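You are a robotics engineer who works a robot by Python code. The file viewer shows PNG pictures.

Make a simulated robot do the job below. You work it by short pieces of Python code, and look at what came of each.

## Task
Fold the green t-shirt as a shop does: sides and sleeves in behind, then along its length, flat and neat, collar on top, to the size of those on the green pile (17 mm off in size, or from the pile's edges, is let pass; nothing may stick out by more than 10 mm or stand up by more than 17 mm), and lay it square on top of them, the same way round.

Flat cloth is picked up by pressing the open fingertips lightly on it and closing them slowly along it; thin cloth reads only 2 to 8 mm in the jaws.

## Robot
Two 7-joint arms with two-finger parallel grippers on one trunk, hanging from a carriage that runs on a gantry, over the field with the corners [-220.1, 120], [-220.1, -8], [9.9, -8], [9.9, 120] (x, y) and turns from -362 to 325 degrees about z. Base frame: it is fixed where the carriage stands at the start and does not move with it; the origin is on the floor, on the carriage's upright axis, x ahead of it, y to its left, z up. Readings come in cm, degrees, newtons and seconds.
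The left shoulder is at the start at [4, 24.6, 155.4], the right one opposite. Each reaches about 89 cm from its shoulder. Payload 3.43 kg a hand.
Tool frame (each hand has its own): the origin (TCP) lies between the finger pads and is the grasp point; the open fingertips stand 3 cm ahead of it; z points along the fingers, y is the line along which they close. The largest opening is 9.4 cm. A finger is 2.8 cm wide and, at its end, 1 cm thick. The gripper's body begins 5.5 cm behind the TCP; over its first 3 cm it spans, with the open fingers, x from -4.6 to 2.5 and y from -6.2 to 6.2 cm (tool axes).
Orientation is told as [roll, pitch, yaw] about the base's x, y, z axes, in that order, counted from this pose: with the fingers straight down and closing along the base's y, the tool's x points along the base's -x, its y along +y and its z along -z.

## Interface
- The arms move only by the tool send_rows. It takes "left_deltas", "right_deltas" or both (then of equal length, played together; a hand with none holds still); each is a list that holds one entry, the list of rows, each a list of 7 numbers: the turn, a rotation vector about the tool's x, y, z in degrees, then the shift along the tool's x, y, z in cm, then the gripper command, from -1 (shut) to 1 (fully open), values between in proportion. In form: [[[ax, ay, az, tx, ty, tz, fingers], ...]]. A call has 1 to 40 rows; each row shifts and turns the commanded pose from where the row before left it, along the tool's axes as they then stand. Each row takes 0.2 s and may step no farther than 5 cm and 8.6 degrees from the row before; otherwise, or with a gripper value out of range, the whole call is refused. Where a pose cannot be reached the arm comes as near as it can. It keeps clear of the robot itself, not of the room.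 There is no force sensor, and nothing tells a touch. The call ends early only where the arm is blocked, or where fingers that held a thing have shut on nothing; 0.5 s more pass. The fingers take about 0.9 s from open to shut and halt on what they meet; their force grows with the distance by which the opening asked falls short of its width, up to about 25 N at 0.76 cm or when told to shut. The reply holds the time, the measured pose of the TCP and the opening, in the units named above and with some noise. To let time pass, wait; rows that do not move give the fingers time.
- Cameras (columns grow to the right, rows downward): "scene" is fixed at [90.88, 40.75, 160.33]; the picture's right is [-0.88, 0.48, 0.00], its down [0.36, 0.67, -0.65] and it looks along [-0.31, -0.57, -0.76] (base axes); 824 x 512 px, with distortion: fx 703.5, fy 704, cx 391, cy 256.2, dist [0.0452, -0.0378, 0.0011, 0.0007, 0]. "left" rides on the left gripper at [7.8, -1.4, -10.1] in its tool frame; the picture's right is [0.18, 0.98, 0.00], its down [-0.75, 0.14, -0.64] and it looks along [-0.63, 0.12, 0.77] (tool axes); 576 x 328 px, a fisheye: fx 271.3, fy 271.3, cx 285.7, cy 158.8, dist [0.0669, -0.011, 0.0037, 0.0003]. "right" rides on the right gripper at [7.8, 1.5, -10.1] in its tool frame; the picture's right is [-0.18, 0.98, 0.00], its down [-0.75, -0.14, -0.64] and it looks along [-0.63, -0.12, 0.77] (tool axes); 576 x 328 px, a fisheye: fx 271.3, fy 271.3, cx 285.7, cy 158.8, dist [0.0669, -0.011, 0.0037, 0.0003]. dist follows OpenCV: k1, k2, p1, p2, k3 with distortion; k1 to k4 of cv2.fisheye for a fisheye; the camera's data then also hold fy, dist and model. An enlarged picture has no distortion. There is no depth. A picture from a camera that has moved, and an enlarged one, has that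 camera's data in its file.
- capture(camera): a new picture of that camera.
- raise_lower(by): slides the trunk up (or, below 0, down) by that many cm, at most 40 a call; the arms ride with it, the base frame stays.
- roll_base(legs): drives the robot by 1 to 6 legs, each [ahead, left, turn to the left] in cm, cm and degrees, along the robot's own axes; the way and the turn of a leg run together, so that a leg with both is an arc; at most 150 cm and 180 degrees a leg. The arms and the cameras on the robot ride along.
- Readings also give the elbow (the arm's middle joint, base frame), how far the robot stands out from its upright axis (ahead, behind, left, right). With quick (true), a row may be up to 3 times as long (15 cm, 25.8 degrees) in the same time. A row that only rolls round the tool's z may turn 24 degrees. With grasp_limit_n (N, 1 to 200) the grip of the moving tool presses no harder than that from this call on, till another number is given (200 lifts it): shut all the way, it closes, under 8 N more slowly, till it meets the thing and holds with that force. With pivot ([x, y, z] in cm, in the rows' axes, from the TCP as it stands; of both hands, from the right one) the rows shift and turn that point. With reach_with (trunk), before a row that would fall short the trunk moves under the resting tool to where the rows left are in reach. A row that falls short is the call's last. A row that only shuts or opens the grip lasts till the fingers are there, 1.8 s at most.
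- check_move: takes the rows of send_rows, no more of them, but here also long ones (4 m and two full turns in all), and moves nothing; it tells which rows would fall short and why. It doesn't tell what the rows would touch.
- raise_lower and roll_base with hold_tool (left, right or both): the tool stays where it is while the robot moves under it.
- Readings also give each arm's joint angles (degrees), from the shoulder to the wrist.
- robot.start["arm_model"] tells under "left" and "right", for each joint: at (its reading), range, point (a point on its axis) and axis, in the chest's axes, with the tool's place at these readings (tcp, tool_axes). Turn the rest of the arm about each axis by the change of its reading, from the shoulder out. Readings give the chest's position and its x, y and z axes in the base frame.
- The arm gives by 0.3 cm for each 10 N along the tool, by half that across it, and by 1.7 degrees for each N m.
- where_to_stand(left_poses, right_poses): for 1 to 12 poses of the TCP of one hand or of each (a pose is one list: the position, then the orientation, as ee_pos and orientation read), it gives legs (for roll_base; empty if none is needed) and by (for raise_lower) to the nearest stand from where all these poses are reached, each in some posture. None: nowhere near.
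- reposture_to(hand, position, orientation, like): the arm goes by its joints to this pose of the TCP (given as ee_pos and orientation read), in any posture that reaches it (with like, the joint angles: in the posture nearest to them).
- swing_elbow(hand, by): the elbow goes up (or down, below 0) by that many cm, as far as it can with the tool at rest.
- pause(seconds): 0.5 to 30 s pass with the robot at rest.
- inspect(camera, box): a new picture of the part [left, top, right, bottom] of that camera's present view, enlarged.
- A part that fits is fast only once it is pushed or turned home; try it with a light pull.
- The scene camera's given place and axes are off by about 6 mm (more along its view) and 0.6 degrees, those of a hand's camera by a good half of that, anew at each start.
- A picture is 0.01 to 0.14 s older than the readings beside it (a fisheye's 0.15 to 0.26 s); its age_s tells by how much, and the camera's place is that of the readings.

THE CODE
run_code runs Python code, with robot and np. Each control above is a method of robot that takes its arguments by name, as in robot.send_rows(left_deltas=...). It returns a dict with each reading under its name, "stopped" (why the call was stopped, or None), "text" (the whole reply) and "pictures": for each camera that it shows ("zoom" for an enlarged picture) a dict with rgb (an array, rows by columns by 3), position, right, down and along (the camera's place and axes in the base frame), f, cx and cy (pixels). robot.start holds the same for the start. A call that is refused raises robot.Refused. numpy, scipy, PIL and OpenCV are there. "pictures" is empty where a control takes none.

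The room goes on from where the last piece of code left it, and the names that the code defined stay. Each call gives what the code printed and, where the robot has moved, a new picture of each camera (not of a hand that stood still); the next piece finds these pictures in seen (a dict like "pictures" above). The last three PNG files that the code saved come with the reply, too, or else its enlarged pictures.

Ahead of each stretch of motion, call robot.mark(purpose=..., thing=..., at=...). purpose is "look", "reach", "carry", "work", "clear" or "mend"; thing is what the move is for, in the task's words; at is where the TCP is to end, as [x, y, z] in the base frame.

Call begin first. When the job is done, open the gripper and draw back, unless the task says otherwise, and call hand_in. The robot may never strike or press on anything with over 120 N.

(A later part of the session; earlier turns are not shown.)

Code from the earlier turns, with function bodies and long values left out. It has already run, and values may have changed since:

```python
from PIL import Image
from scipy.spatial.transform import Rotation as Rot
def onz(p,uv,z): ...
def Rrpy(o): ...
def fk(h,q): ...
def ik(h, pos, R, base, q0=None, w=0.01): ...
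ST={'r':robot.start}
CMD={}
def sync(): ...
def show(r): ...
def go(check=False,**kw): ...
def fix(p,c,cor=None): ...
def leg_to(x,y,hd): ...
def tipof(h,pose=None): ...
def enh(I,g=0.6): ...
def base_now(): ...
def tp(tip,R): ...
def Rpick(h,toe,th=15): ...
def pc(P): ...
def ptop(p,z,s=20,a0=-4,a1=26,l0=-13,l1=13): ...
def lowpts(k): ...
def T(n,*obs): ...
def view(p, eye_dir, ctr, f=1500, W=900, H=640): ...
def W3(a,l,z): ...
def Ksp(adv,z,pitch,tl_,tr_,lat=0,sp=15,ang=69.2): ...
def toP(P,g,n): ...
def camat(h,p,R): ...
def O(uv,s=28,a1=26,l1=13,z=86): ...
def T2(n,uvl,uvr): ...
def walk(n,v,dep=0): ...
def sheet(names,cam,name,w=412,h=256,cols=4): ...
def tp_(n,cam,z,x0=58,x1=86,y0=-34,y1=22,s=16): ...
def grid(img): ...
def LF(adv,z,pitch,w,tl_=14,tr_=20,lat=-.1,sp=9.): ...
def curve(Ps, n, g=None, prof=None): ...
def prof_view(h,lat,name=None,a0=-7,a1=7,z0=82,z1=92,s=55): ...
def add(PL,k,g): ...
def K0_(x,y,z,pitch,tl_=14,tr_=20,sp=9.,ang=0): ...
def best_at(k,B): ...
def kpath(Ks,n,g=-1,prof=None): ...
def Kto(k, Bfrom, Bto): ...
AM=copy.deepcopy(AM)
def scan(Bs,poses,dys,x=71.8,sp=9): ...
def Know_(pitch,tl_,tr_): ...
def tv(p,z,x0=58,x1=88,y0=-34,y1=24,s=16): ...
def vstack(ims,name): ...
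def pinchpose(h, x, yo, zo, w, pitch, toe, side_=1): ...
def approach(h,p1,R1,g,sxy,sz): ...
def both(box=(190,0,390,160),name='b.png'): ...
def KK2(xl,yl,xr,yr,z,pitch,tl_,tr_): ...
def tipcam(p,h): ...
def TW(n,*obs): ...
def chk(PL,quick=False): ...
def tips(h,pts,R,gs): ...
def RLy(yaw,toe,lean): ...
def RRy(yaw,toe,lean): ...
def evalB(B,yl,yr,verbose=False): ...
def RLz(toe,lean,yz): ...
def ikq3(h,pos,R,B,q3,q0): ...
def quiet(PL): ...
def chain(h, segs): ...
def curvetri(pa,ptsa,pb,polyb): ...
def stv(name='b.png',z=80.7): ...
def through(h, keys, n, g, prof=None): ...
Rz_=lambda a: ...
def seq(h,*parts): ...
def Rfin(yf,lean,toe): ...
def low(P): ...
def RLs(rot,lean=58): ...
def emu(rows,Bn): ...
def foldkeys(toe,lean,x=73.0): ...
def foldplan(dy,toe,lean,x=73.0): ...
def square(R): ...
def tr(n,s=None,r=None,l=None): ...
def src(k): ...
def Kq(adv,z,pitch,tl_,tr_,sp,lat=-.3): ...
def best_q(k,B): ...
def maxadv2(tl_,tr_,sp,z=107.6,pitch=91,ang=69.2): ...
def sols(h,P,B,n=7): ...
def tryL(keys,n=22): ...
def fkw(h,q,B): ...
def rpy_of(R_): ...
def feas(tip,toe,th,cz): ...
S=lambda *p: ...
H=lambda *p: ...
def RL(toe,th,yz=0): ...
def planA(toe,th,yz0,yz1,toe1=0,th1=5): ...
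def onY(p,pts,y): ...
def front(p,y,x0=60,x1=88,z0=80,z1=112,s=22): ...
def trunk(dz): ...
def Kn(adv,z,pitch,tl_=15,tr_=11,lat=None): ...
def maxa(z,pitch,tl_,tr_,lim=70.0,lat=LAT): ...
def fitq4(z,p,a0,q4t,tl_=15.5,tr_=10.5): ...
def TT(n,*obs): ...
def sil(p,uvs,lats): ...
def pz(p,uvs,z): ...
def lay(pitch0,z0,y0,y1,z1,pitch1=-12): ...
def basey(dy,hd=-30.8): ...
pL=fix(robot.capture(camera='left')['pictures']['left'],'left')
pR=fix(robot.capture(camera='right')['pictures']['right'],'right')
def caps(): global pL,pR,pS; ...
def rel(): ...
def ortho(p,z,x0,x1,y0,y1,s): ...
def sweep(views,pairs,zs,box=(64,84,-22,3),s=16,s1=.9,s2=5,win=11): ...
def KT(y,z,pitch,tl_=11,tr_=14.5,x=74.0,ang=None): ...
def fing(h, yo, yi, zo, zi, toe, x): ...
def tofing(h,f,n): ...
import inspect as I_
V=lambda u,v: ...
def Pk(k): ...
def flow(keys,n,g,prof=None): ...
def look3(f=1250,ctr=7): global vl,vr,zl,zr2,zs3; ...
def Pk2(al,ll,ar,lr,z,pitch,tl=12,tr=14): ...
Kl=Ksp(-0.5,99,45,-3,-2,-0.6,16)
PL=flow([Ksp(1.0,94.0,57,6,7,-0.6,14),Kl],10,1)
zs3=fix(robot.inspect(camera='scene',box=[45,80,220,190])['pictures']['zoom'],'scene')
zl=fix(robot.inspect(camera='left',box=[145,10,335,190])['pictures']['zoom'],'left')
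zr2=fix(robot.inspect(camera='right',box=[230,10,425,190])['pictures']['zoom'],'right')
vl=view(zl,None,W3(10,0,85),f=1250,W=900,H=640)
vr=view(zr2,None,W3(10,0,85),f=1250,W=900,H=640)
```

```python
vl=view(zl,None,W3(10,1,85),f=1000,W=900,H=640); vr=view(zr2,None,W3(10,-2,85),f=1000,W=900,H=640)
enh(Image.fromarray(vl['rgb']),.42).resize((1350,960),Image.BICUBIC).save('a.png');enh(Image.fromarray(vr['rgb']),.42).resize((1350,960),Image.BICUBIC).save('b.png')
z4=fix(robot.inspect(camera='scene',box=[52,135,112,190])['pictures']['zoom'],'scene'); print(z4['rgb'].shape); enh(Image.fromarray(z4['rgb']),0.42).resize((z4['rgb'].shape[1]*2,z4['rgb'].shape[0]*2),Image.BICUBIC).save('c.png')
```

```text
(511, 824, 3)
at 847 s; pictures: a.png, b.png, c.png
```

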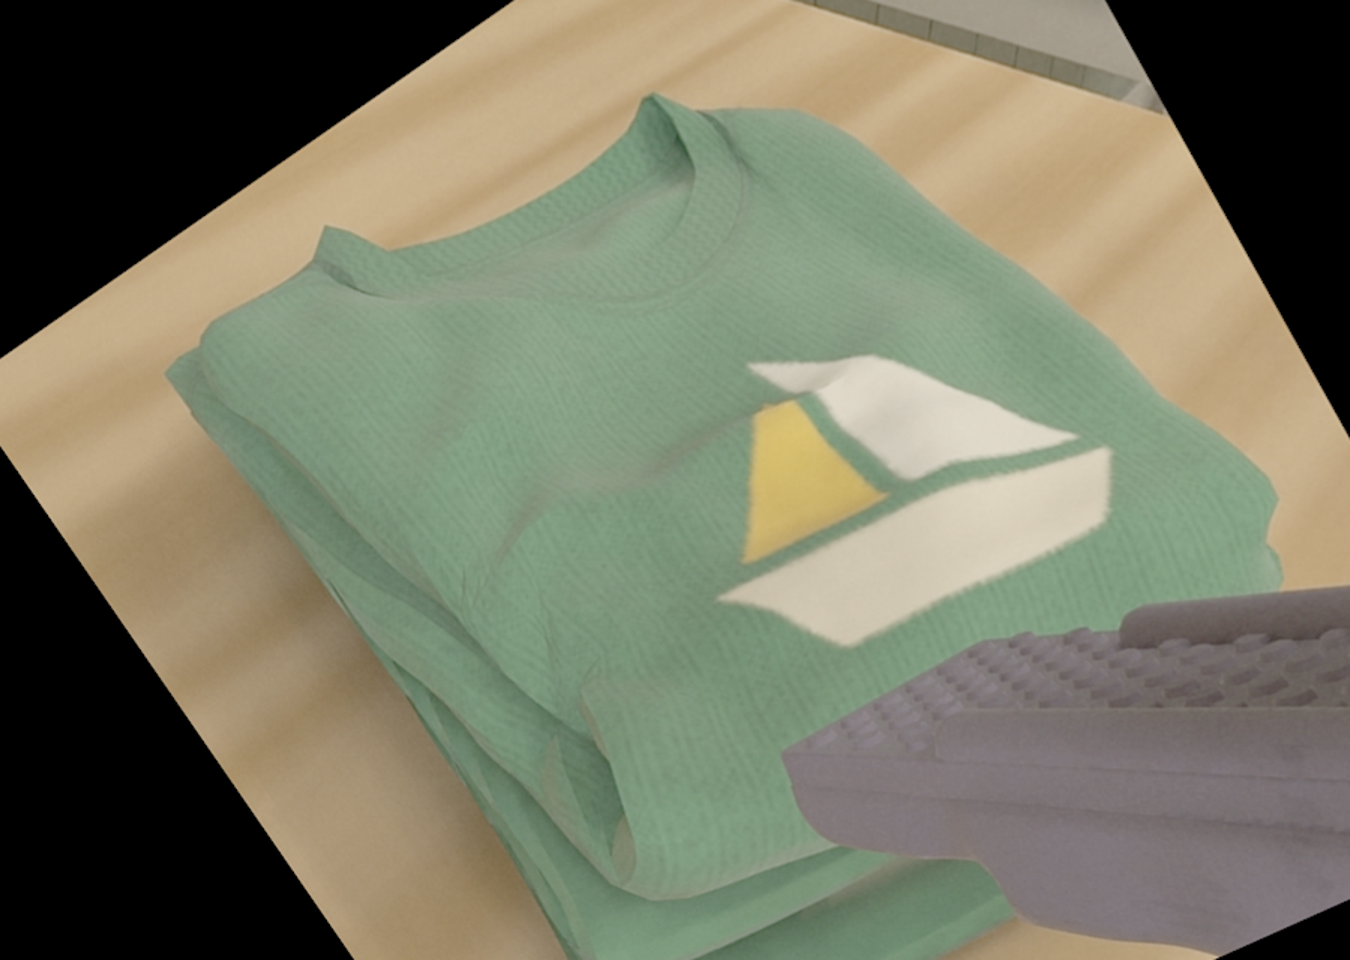

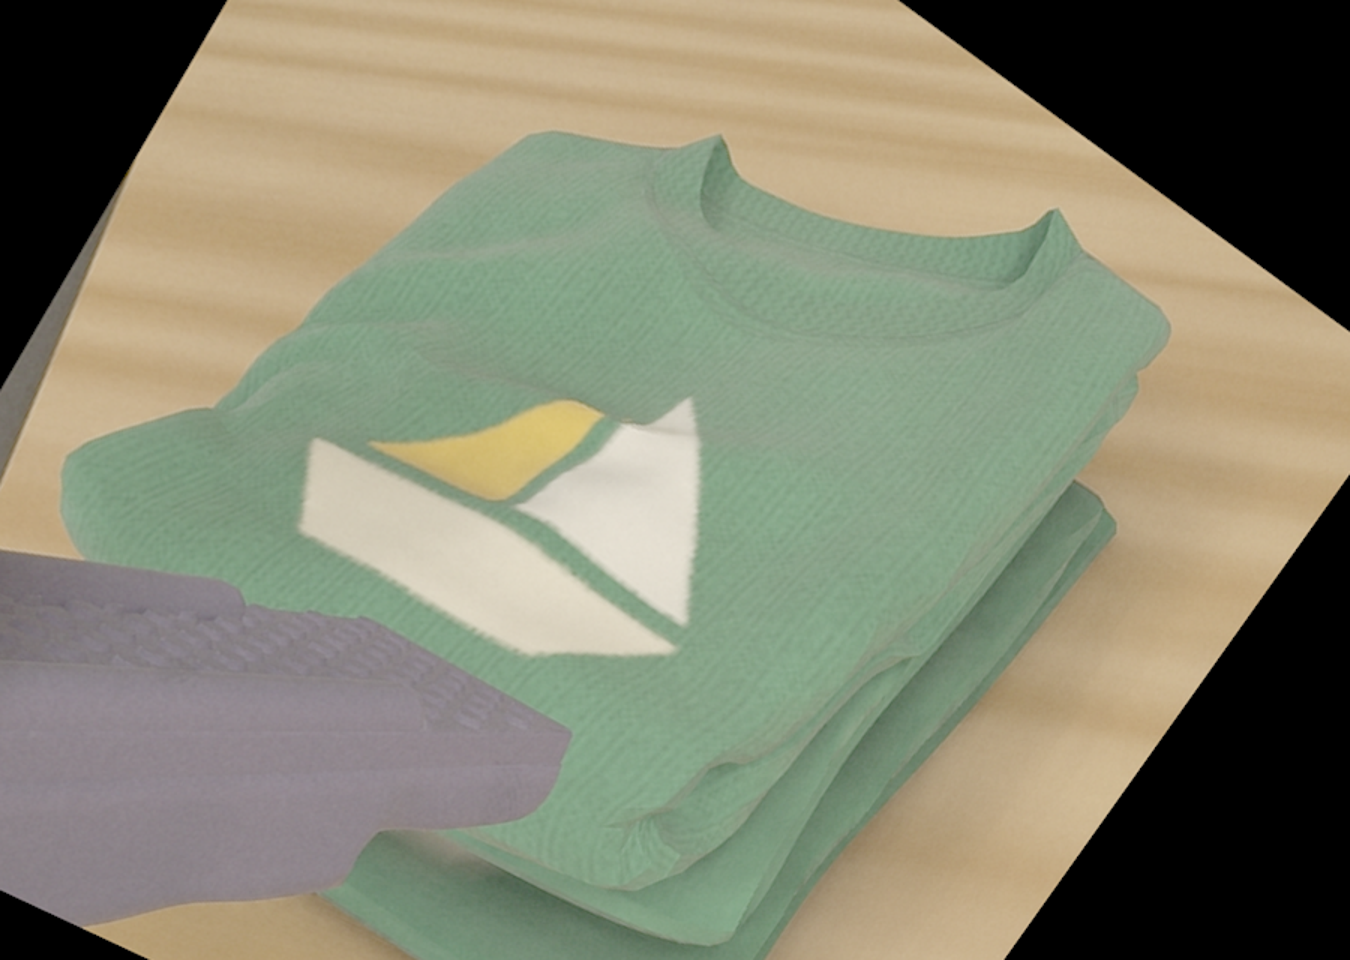

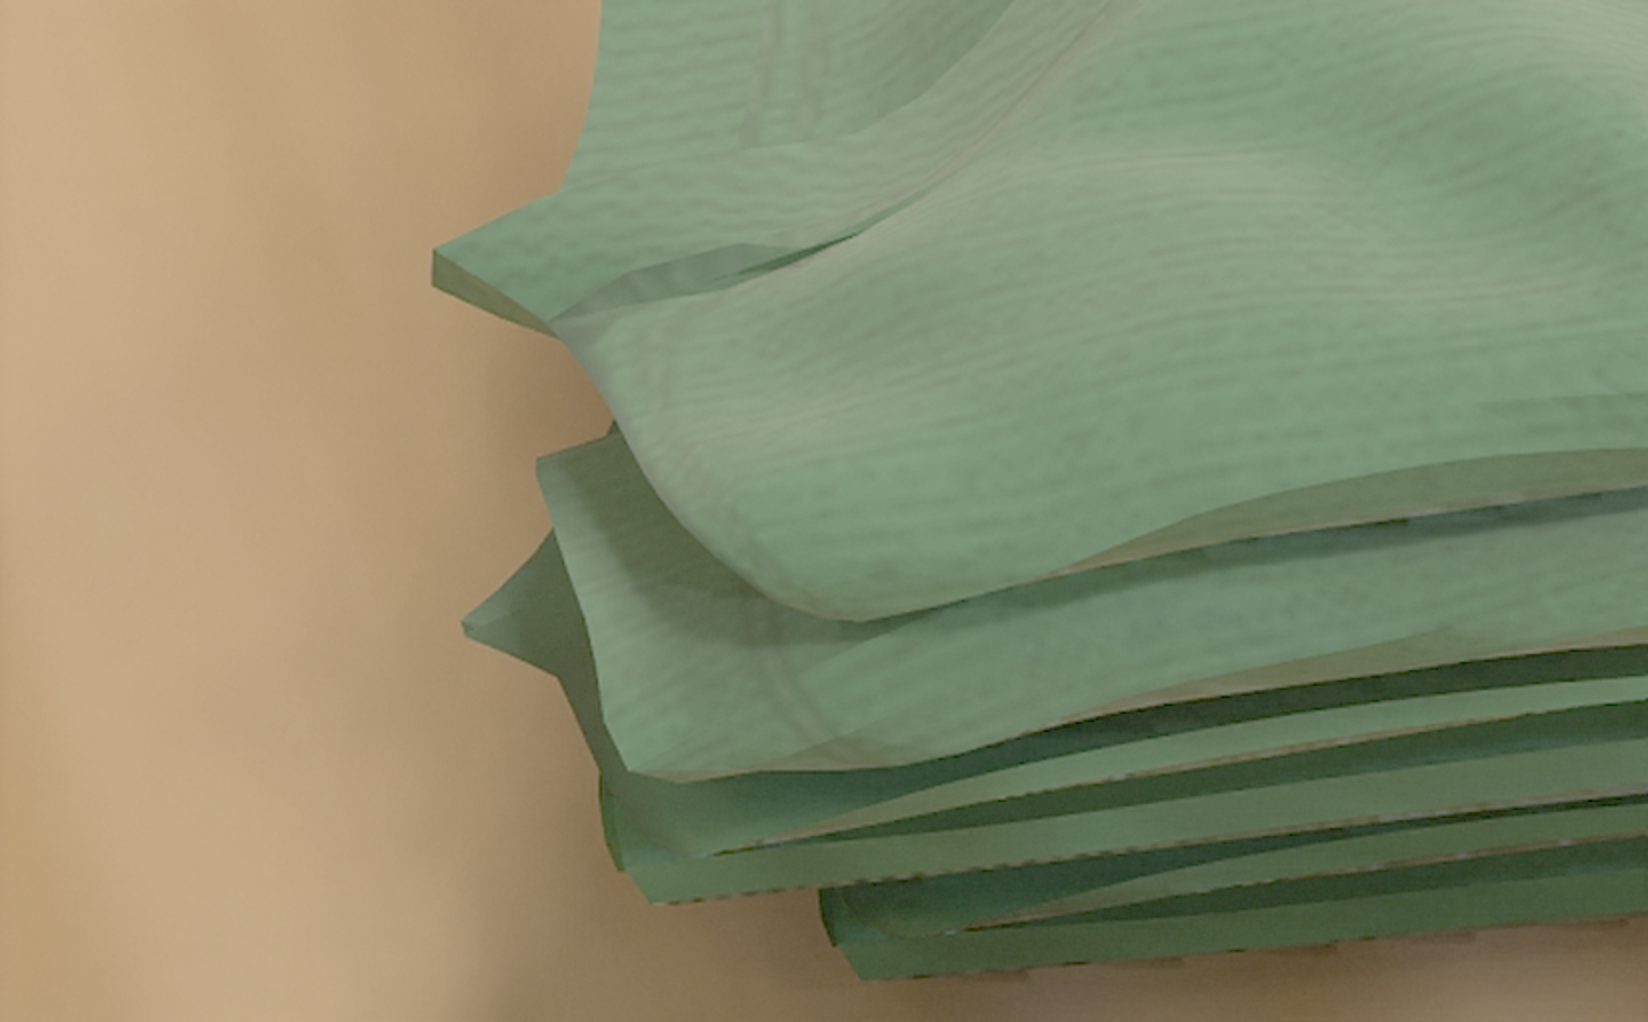

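```python
TT('hem L corner',(z4,H(628,770)),(vl,S(166,374)))
TT('pile hem/shoulder L',(z4,H(622,868)),(vl,S(192,410)))
TT('neck L',(z4,H(434,250)),(vl,S(326,226)),(vr,S(721,135)))
TT('neck base L',(z4,H(555,325)),(vl,S(314,262)),(vr,S(672,150)))
TT('shoulder L a',(z4,H(690,520)),(vl,S(213,322)),(vr,S(553,131)))
TT('shoulder L b',(z4,H(760,585)),(vl,S(202,345)),(vr,S(530,134)))
TT('shoulder L c',(z4,H(860,620)),(vl,S(215,380)))
TT('neck R',(zs3,H(226,234)),(vl,S(653,94)),(vr,S(1057,208)))
TT('shoulder R',(zs3,H(385,128)),(vl,S(805,112)),(vr,S(1165,315)))
TT('R fold corner',(zs3,H(1400,70)),(vl,S(1275,490)),(vr,S(665,815)))
for z in (84.2,84.6,85,85.4): print(z,'hem flap tip',pz(z4,[H(538,458),H(605,435),H(580,590)],z),'hem R',pz(vr,[S(1137,372),S(1137,392),S(1105,430),S(915,655),S(760,805),S(635,888)],z))
for z in (85.8,86.2,86.6): print(z,'shoulder line',pz(z4,[H(560,340),H(615,420),H(680,515),H(770,595),H(860,621),H(1050,575)],z),'R',pz(vr,[S(1170,328),S(1135,372),S(950,580)],z))
for z in (85.3,85.8,86.3): print(z,'nose',pz(zs3,[H(1495,180),H(1501,280),H(1482,460),H(1445,620),H(1410,690)],z))
print('pile top shirt R fold corner',[pz(vr,[S(727,940)],z) for z in (82.8,83.2,83.6)],'L',[pz(zs3,[H(1418,812)],z) for z in (82.8,83.2,83.6)])
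```

```text
hem L corner [20.1  9.4 84.8] [0.05, 0.05]
pile hem/shoulder L [20.7  8.8 83.2] [0.06, 0.06]
neck L [21.9  4.2 86.4] [0.08, 0.08, 0.08]
neck base L [20.8  5.1 86.2] [0.1, 0.14, 0.08]
shoulder L a [19.2  8.2 86.6] [0.09, 0.08, 0.08]
shoulder L b [18.7  8.7 86.4] [0.22, 0.13, 0.2]
shoulder L c [18.   8.7 85.7] [0.08, 0.08]
neck R [22.  -5.9 87.2] [0.12, 0.11, 0.12]
shoulder R [20.  -9.7 86.5] [0.14, 0.17, 0.15]
R fold corner [ 1.2 -7.7 87. ] [0.14, 0.11, 0.19]
84.2 hem flap tip [[21.7, 4.6], [21.2, 4.4], [21.1, 6.3]] hem R [[20.8, -9.2], [20.0, -9.4], [18.1, -9.3], [8.9, -8.7], [3.9, -8.0], [1.0, -7.0]]
84.6 hem flap tip [[21.5, 5.0], [21.0, 4.8], [20.9, 6.8]] hem R [[20.3, -9.3], [19.5, -9.6], [17.6, -9.4], [8.6, -8.9], [3.6, -8.1], [0.8, -7.2]]
85 hem flap tip [[21.3, 5.5], [20.8, 5.3], [20.7, 7.3]] hem R [[19.7, -9.4], [18.9, -9.7], [17.1, -9.6], [8.2, -9.0], [3.3, -8.3], [0.6, -7.3]]
85.4 hem flap tip [[21.1, 6.0], [20.6, 5.8], [20.5, 7.7]] hem R [[19.2, -9.5], [18.4, -9.8], [16.6, -9.7], [7.9, -9.1], [3.1, -8.4], [0.4, -7.5]]
85.8 shoulder line [[20.9, 5.0], [20.3, 6.1], [19.6, 7.4], [18.7, 8.5], [17.9, 8.9], [16.4, 8.6]] R [[20.8, -9.7], [18.6, -9.6], [9.8, -8.9]]
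86.2 shoulder line [[20.7, 5.5], [20.1, 6.6], [19.4, 7.8], [18.5, 9.0], [17.7, 9.4], [16.2, 9.0]] R [[20.2, -9.8], [18.0, -9.7], [9.4, -9.0]]
86.6 shoulder line [[20.5, 5.9], [19.9, 7.0], [19.2, 8.3], [18.3, 9.4], [17.5, 9.9], [16.0, 9.5]] R [[19.6, -9.9], [17.5, -9.8], [9.0, -9.2]]
85.3 nose [[-0.1, -6.5], [-0.3, -3.5], [-0.1, 1.5], [0.4, 5.8], [1.0, 7.5]]
85.8 nose [[-0.2, -5.8], [-0.4, -2.9], [-0.2, 2.2], [0.3, 6.4], [0.9, 8.1]]
86.3 nose [[-0.3, -5.2], [-0.5, -2.2], [-0.3, 2.8], [0.2, 7.0], [0.7, 8.7]]
pile top shirt R fold corner [[[1.8, -8.5]], [[1.6, -8.7]], [[1.4, -8.8]]] L [[[1.4, 7.8]], [[1.3, 8.3]], [[1.2, 8.7]]]
at 847 s; pictures: none, as the robot has not moved
```

```python
zle=fix(robot.inspect(camera='left',box=[240,12,336,70])['pictures']['zoom'],'left'); zre=fix(robot.inspect(camera='right',box=[234,10,330,68])['pictures']['zoom'],'right')
zle2=fix(robot.inspect(camera='left',box=[150,12,246,70])['pictures']['zoom'],'left'); zre2=fix(robot.inspect(camera='right',box=[326,14,422,72])['pictures']['zoom'],'right')
def strip(ps,z,l0,l1,s=60):
    o=None
    for p in ps:
        a=np.array(ptop(p,z,s=s,a0=-3,a1=24,l0=l0,l1=l1))
        if o is None: o=a
        else:
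            g=o.astype(int); m=(np.abs(g[...,0]-g[...,1])<6)&(np.abs(g[...,1]-g[...,2])<6); o[m]=a[m]
    return o
Image.fromarray(np.hstack([strip([zle,zle2],84.6,6,11,50),strip([zl],84.6,6,11,50),strip([zr2],84.6,-12,-7,50),strip([zre,zre2],84.6,-12,-7,50)])).save('a.png')
Image.fromarray(np.vstack([np.hstack([np.array(enh(Image.fromarray(p['rgb']),.42)) for p in (zle2,zle)]),np.hstack([np.array(enh(Image.fromarray(p['rgb']),.42)) for p in (zre,zre2)])])).resize((1728,984),Image.BICUBIC).save('b.png'); print(zle['rgb'].shape)
```

```text
(576, 576, 3)
at 847 s; pictures: a.png, b.png
```

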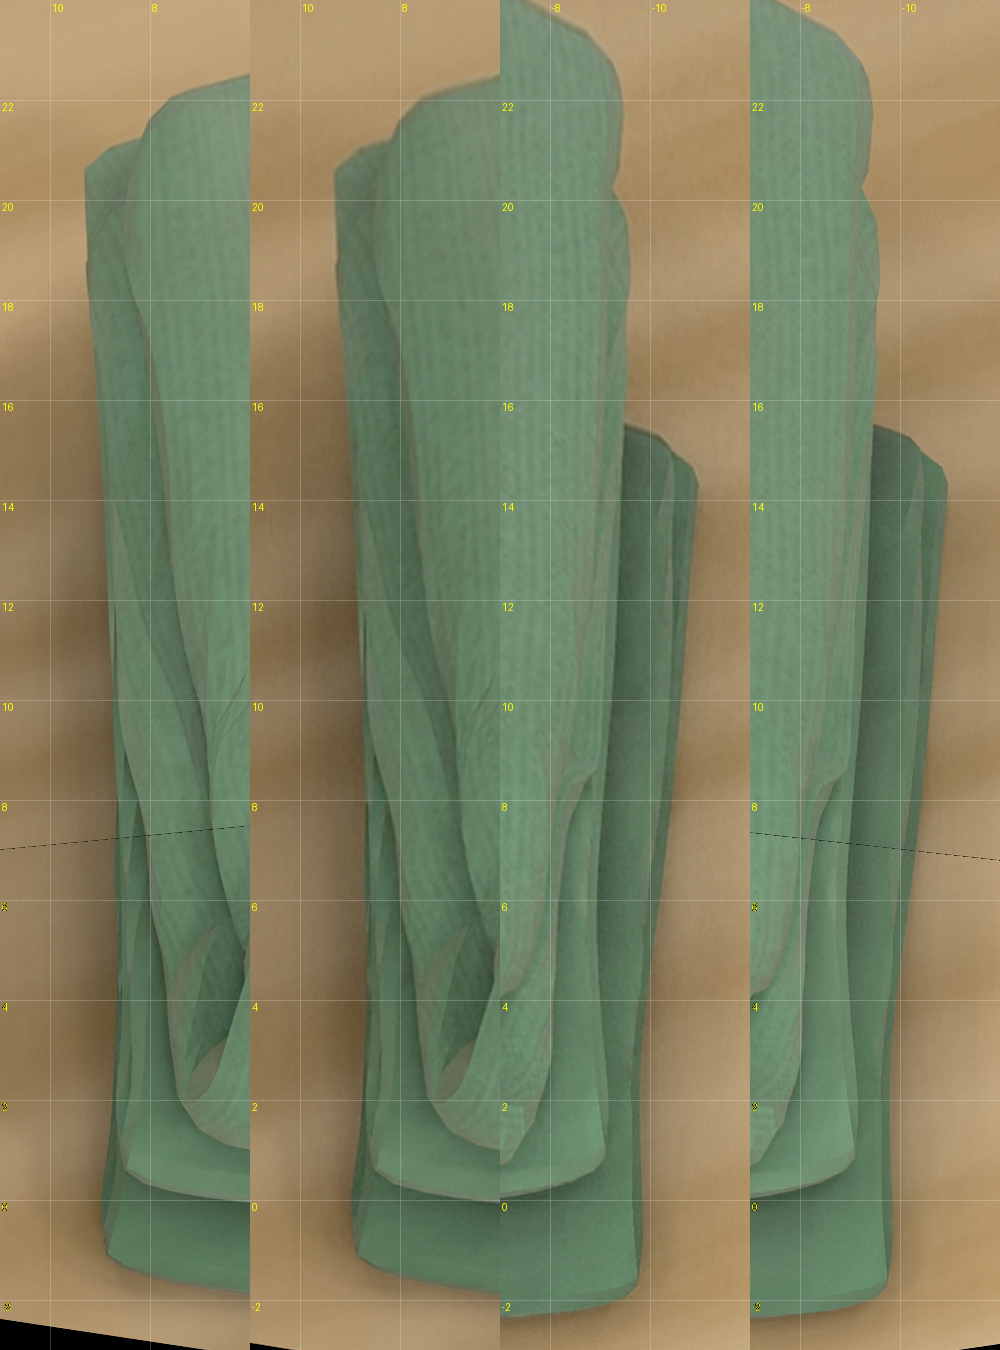

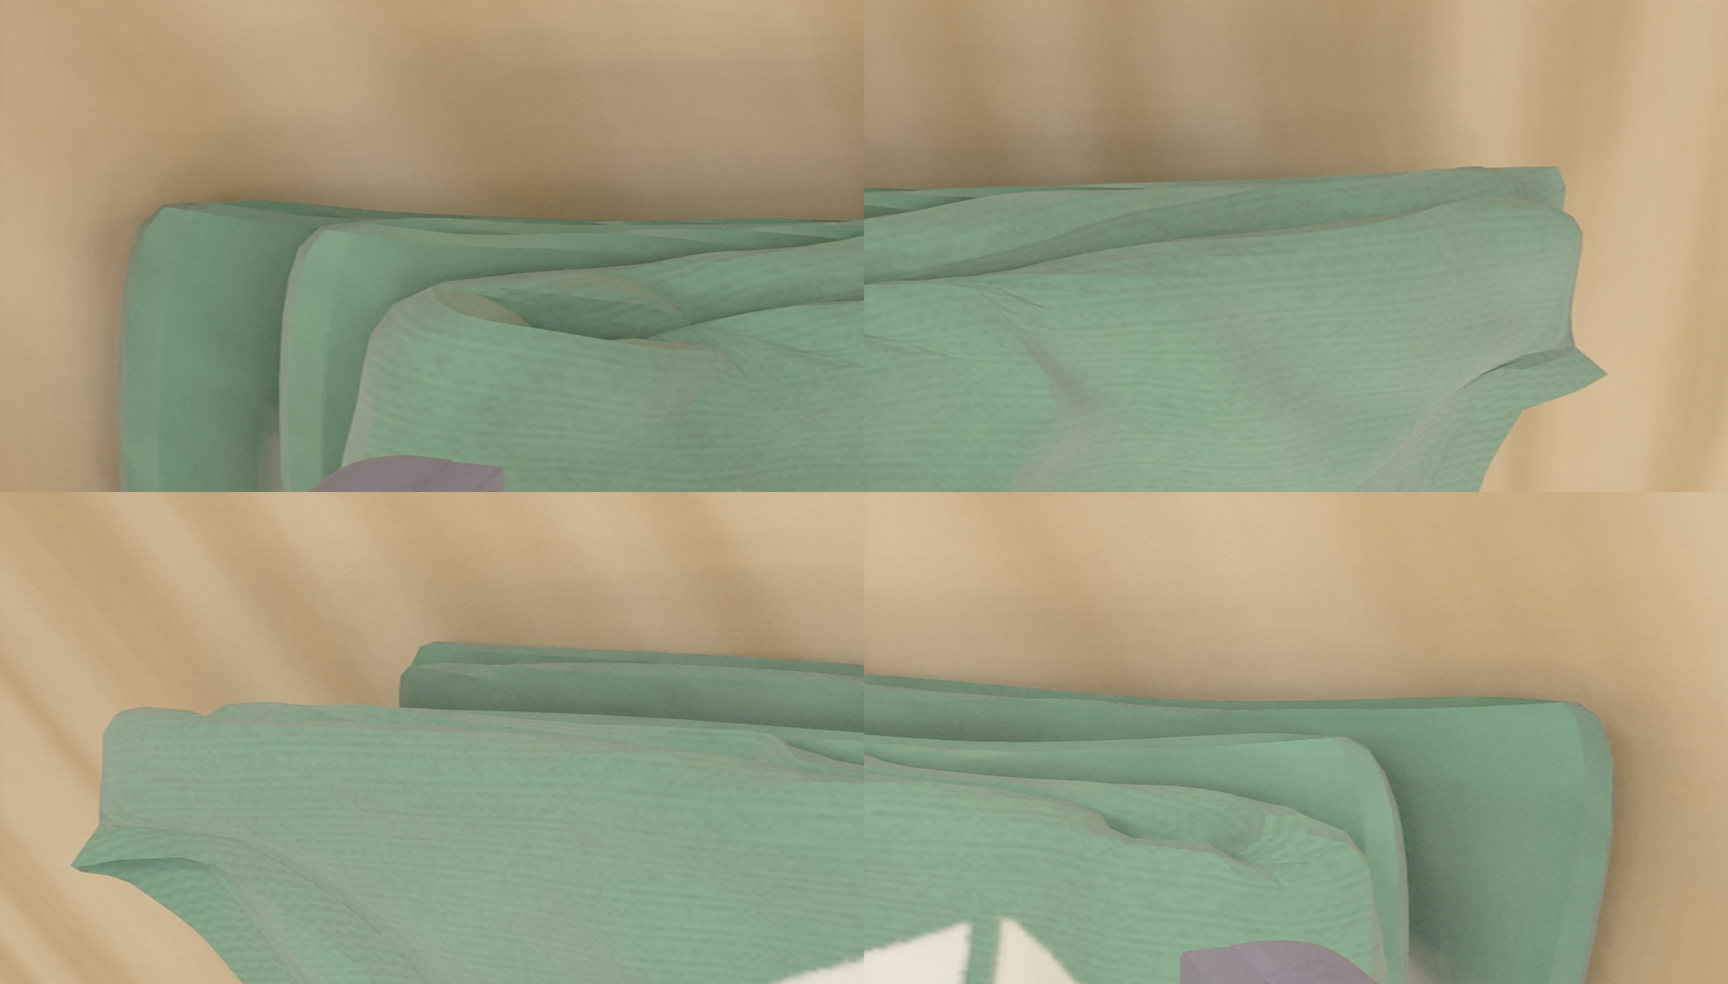

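```python
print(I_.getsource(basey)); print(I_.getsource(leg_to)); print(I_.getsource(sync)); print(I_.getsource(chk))
def rpy_of(R):
    return Rot.from_matrix(R@Rrpy([0,0,0]).T).as_euler('xyz',degrees=True)
print(rpy_of(CMD['left'][1]))
def Rl(toe,pitch): return Rot.from_euler('z',69.2,degrees=True).as_matrix()@Rpick('left',toe,-pitch)
def Rb(toe,pitch): return Rot.from_euler('z',69.2-toe,degrees=True).as_matrix()@Rpick('left',0,-pitch)
def pose6(tip,R): p=tp(tip,R)[0]; return [float(v) for v in list(p)+list(rpy_of(R))]
for pitch in (30,40,50):
    ps=[pose6(W3(18.5,7,86),Rb(5,pitch)),pose6(W3(20.3,11.3,84.8),Rb(5,pitch)),pose6(W3(20,-11.8,85),Rb(5,pitch))]
    r=robot.where_to_stand(left_poses=ps); print(pitch,r['text'][:400])
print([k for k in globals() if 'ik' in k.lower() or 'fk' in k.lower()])
```

```text
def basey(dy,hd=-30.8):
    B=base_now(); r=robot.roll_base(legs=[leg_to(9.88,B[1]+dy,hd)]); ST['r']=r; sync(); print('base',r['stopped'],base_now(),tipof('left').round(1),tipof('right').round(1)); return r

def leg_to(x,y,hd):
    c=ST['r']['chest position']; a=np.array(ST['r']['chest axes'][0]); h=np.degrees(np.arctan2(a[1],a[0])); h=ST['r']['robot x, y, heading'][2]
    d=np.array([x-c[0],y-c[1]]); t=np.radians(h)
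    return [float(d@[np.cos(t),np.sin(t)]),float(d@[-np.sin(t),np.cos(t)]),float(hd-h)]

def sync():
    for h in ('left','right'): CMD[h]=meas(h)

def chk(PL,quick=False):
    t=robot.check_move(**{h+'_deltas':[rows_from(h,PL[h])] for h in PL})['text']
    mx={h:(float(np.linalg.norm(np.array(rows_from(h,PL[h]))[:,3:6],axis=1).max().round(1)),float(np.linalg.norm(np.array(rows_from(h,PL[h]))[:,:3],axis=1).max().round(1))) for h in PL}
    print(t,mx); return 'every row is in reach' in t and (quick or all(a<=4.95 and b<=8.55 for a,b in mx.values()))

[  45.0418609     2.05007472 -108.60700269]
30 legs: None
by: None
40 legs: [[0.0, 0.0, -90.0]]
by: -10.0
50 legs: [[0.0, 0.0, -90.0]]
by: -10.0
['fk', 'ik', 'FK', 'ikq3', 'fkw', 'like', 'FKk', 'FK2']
at 847 s; pictures: scene
```

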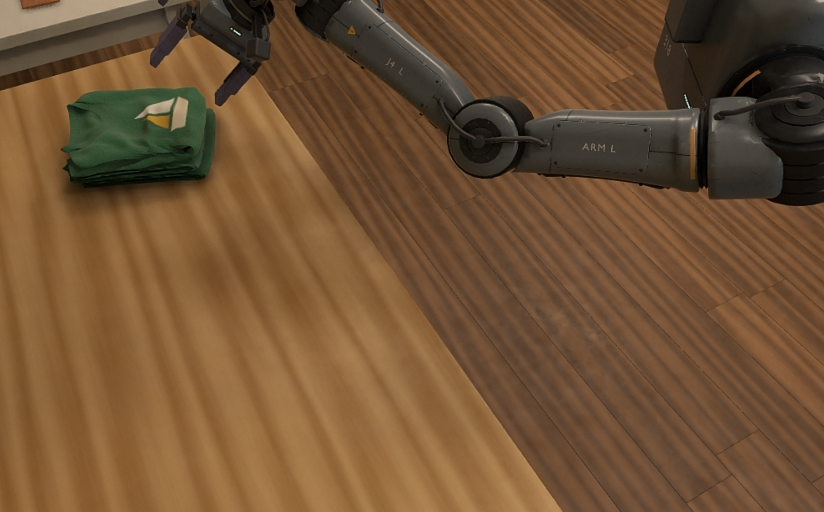

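```python
print(AM['left']['range']); print(ST['r']['text'][:1800])
pS=fix(robot.capture(camera='scene')['pictures']['scene'],'scene')
print('white table leg foot',onz(pS,[(180,38)],0),onz(pS,[(172,5),(0,48)],72))
print('table corner',onz(pS,[(222,30),(0,91)],80.03))
```

```text
[[-66.0, 170.0], [-23.0, 147.0], [-147.0, 147.0], [17.5, 144.0], [-80, 80], [-111, 111], [-172.0, 172.0]]
time: 847.3
left_ee_pos: [75.43, -47.06, 101.05]
left_orientation: [45.4, 1.9, -108.7]
left_grip_width: 9.39
left_joint angles: [70.3, -14.5, -36.5, 48.3, 30.3, -82.8, -73.9]
left_elbow: [47.5, -13.8, 101.4]
right_ee_pos: [69.79, -61.84, 101.08]
right_orientation: [-45.0, 1.4, 67.5]
right_grip_width: 9.36
right_joint angles: [93.8, 18.1, -74.1, 50.5, -61.6, -24.2, 11.6]
right_elbow: [24.7, -54.5, 113.0]
left joints allow a turn about the tool's z of: [250.0, -270.0]
right joints allow a turn about the tool's z of: [320.0, -230.0]
trunk travel left (down, up): [-25.2, 52.9]
robot x, y, heading: [9.6, -7.8, -31.3]
stands out: [86.0, 9.0, 32.0, 40.0]
chest position: [9.9, -7.69, 109.93]
chest axes: [[0.8538, -0.5206, 0.0], [0.5206, 0.8538, 0.0], [0.0001, 0.0, 1.0]]
white table leg foot [[  46.80593633 -218.52355407    0.        ]] [[  64.4881741  -116.31422795   72.        ]
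 [ 102.51322938 -117.39014182   72.        ]]
table corner [[ 60.99447242 -88.02990712  80.03      ]
 [103.98049586 -88.64430722  80.03      ]]
at 847 s; pictures: none, as the robot has not moved
```

```python
q0=[70.3,-14.5,-36.5,48.3,30.3,-82.8,-73.9]
for yaw in (-80,-90,-100,-110):
  for cz in (110,104):
    for pitch in (42,50):
        o=[]
        for tip,toe in ((W3(19,7,86.2),5),(W3(20.3,11.3,84.8),8),(W3(20,-11.8,85),8)):
            p,R=tp(tip,Rb(toe,pitch)); q,e1,e2=ik('left',p,R,(9.9,-7.7,yaw,cz),q0); o.append((q.astype(int).tolist(),e1))
        print(yaw,cz,pitch,o)
```

```text
-80 110 42 [([44, 32, 19, 60, 20, -71, -90], 0.0), ([41, 32, 29, 61, 14, -70, -95], 0.0), ([72, 29, -15, 19, 0, -53, -54], 2.05)]
-80 110 50 [([38, 30, 19, 67, 20, -65, -87], 0.0), ([35, 30, 31, 68, 12, -63, -91], 0.0), ([71, 29, -24, 19, 0, -47, -46], 0.74)]
-80 104 42 [([49, 34, 15, 62, 24, -78, -93], 0.0), ([46, 34, 25, 63, 18, -76, -98], 0.0), ([77, 29, -16, 19, 0, -58, -56], 1.62)]
-80 104 50 [([42, 33, 17, 69, 23, -71, -91], 0.0), ([40, 32, 28, 70, 16, -69, -96], 0.0), ([76, 29, -23, 19, 0, -52, -50], 0.16)]
-90 110 42 [([33, 36, 35, 69, 24, -74, -98], 0.0), ([32, 36, 46, 69, 17, -72, -103], 0.0), ([63, 37, 3, 27, 13, -58, -73], 0.0)]
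-90 110 50 [([28, 33, 37, 75, 22, -67, -96], 0.0), ([27, 32, 49, 75, 13, -65, -100], 0.0), ([53, 36, 5, 40, 17, -55, -73], 0.0)]
-90 104 42 [([37, 41, 30, 70, 28, -81, -100], 0.0), ([36, 40, 41, 70, 21, -79, -106], 0.0), ([67, 37, 2, 31, 16, -64, -77], 0.0)]
-90 104 50 [([32, 37, 34, 76, 27, -74, -99], 0.0), ([31, 35, 45, 77, 18, -72, -104], 0.0), ([57, 37, 4, 43, 20, -61, -78], 0.0)]
-100 110 42 [([23, 40, 53, 74, 26, -76, -105], 0.0), ([23, 39, 64, 73, 18, -74, -110], 0.0), ([46, 43, 23, 45, 20, -64, -84], 0.0)]
-100 110 50 [([20, 35, 56, 79, 23, -68, -103], 0.0), ([21, 34, 67, 78, 13, -66, -107], 0.0), ([38, 41, 25, 53, 21, -59, -82], 0.0)]
-100 104 42 [([25, 45, 49, 74, 31, -83, -107], 0.0), ([25, 44, 59, 74, 24, -81, -113], 0.0), ([51, 46, 19, 47, 23, -70, -88], 0.0)]
-100 104 50 [([23, 40, 52, 81, 29, -75, -107], 0.0), ([24, 38, 63, 80, 19, -73, -112], 0.0), ([42, 43, 22, 55, 25, -65, -87], 0.0)]
-110 110 42 [([14, 42, 73, 75, 26, -76, -111], 0.0), ([14, 43, 83, 73, 18, -74, -116], 0.0), ([32, 48, 44, 52, 25, -66, -94], 0.0)]
-110 110 50 [([14, 37, 75, 81, 21, -68, -109], 0.0), ([15, 38, 86, 79, 11, -67, -113], 0.0), ([26, 44, 46, 59, 24, -60, -92], 0.0)]
-110 104 42 [([13, 48, 69, 76, 30, -83, -113], 0.0), ([14, 48, 79, 74, 23, -81, -118], 0.0), ([37, 51, 39, 53, 29, -72, -99], 0.0)]
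-110 104 50 [([14, 42, 72, 83, 28, -75, -113], 0.0), ([17, 42, 82, 81, 18, -74, -118], 0.0), ([30, 47, 43, 62, 29, -66, -97], 0.0)]
at 847 s; pictures: none, as the robot has not moved
```

```python
robot.mark(purpose='reach',thing='left shoulder of the green t-shirt (square the collar end)',at=[float(v) for v in tp(W3(18.2,6.9,86.0),Rb(4,30))[0].round(1)])
for tip,toe,pitch in ((W3(19.2,7,86.0),4,30),(W3(20.3,11.3,84.8),8,30),(W3(20,-11.8,85),8,42)):
    p,R=tp(tip,Rb(toe,pitch)); print(ik('left',p,R,(9.9,-7.7,-98,110),q0))
print(ik('left',*CMD['left'],(9.9,-7.7,-98,110),q0))
r=robot.roll_base(legs=[[0,0,-67]],hold_tool='left'); ST['r']=r; show(r); sync(); print(r['stopped'],base_now(),pc(tipof('left')))
```

```text
(array([  33.,   47.,   43.,   60.,   29.,  -85., -105.]), 0.0, 0.0)
(array([  30.,   47.,   53.,   60.,   23.,  -83., -111.]), 0.0, 0.0)
(array([ 49.,  42.,  19.,  42.,  19., -63., -82.]), 0.0, 0.0)
(array([   2.,   39.,   49.,  120.,   -0., -110.,  -59.]), 1.06, 2.4)
t 857.2 stopped None chest [9.91, -7.68, 110.01] base [9.76, -7.48, -98.5]
  left [75.55, -47.04, 101.03] [45.2, 1.9, -108.4] w 9.39 q [-8.3, 48.2, 45.4, 119.4, 24.2, -114.8, -69.3]
  right [-16.45, -84.01, 101.04] [-45.0, 1.4, 0.6] w 9.36 q [93.7, 18.1, -74.1, 50.5, -61.5, -24.3, 11.6]
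None (9.91, -7.68, -98.5, 110.01) [[-0.4  7.5 98.9]]
at 857 s; pictures: scene, right
```

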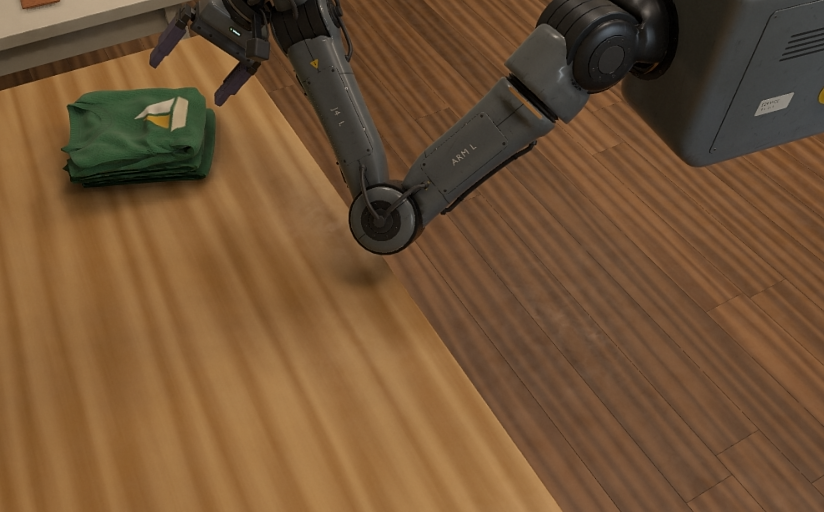

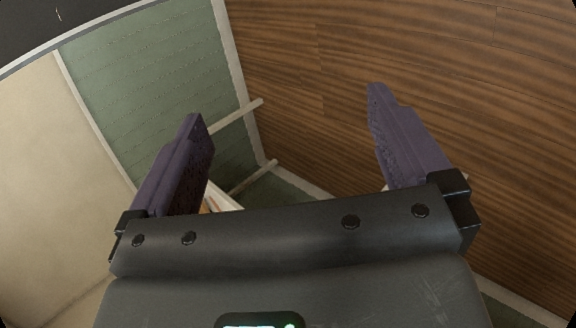

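```python
print(ST['r']['left_elbow'])
B=(9.91,-7.68,-98.5,110.01); q=ST['r']['left_joint angles']
RD=Rb(4,30)
rows=through('left',[(W3(8,7.3,95.5),Rb(2,41)),(W3(16,7.0,91.5),Rb(4,32)),(W3(18.0,6.9,89.0),RD)],14,-1)
def elb(q): return (Rot.from_euler('z',B[2],degrees=True).as_matrix()@fk('left',q)[2][3]+[B[0],B[1],B[3]]).round(1)
for p,R,g in rows[::2]+rows[-1:]:
    q,e1,e2=ik('left',p,R,B,q); print(pc(p+3*R[:,2])[0],q,e1,elb(q),round(g,2))
print(chk({'left':rows}))
```

```text
[60.3, -18.2, 89.0]
[ 0.1  7.5 98.7] [   2.   39.   50.  119.    0. -110.  -60.] 0.78 [ 56.2 -21.5  85.3] 0.93
[ 2.9  7.4 97.5] [   6.   39.   51.  114.   -0. -109.  -64.] 0.0 [ 55.9 -23.2  85.6] 0.51
[ 6.2  7.3 96.2] [  10.   39.   52.  107.   -1. -104.  -68.] 0.0 [ 55.7 -24.8  85.9] 0.0
[ 9.6  7.2 94.9] [  15.   40.   53.   98.   -2. -101.  -71.] 0.0 [ 55.9 -26.8  87. ] -0.5
[12.9  7.1 93.6] [ 20.  43.  52.  88.  -3. -99. -74.] 0.0 [ 56.9 -28.6  89. ] -1.0
[15.7  7.  91.8] [ 24.  46.  51.  77.  -4. -96. -75.] 0.0 [ 57.9 -29.7  90.9] -1.0
[17.7  6.9 89.4] [ 26.  48.  50.  69.  -4. -92. -75.] 0.0 [ 58.5 -30.1  92.1] -1.0
[18.   6.9 89. ] [ 27.  48.  50.  67.  -4. -91. -75.] 0.0 [ 58.5 -30.4  92.3] -1.0
every row is in reach {'left': (1.8, 2.0)}
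True
at 857 s; pictures: scene
```

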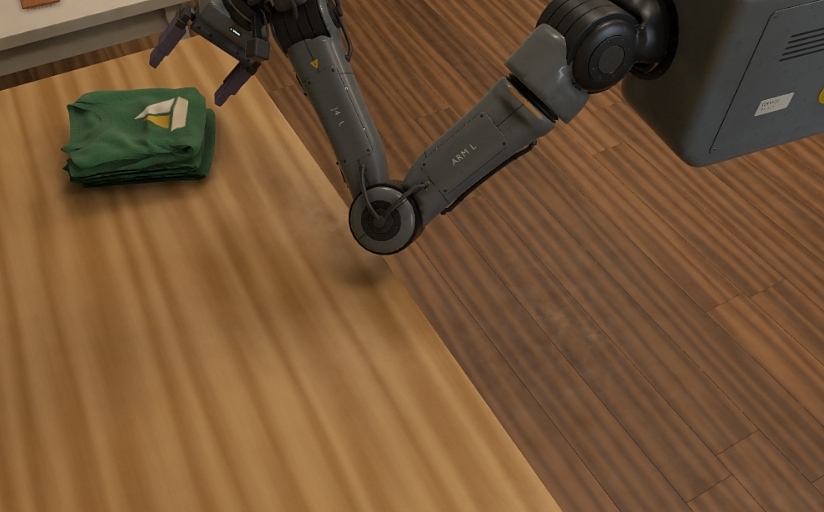

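```python
rows=through('left',[(W3(8,7.3,97.5),Rb(2,42)),(W3(15.5,7.0,93.3),Rb(4,33)),(W3(18.0,6.9,88.8),RD)],14,-1)
if chk({'left':rows}): r=go(left=rows)
print(r['left_elbow'])
def lookL(box=[170,0,400,150]):
    global zs3,zl,z4
    zs3=fix(robot.inspect(camera='scene',box=[45,80,220,190])['pictures']['zoom'],'scene'); enh(Image.fromarray(zs3['rgb']),0.42).resize((1648,1022),Image.BICUBIC).save('c.png')
    zl=fix(robot.inspect(camera='left',box=box)['pictures']['zoom'],'left'); I=enh(Image.fromarray(zl['rgb']),.42); I.resize((I.width*2,I.height*2),Image.BICUBIC).save('a.png')
    ptop(zl,85.5,s=50,a0=12,a1=25,l0=0,l1=13).save('b.png'); print(pc(zl['position']))
lookL([140,0,420,170])
```

```text
every row is in reach {'left': (1.9, 2.1)}
t 860.3 stopped None chest [9.9, -7.69, 110.01] base [9.77, -7.48, -98.5]
  left [93.24, -54.13, 91.36] [30.1, -0.1, -114.8] w 0.0 q [28.0, 47.8, 45.9, 66.7, 13.7, -90.6, -90.2]
  right [-16.45, -84.01, 101.04] [-45.0, 1.4, 0.6] w 9.36 q [93.7, 18.1, -74.1, 50.5, -61.5, -24.3, 11.6]
  err left [ 0.02 -0.02 -0.04]
[58.3, -30.8, 92.4]
[[10.9 15.2 99.6]]
at 860 s; pictures: scene, left, c.png, a.png, b.png
```

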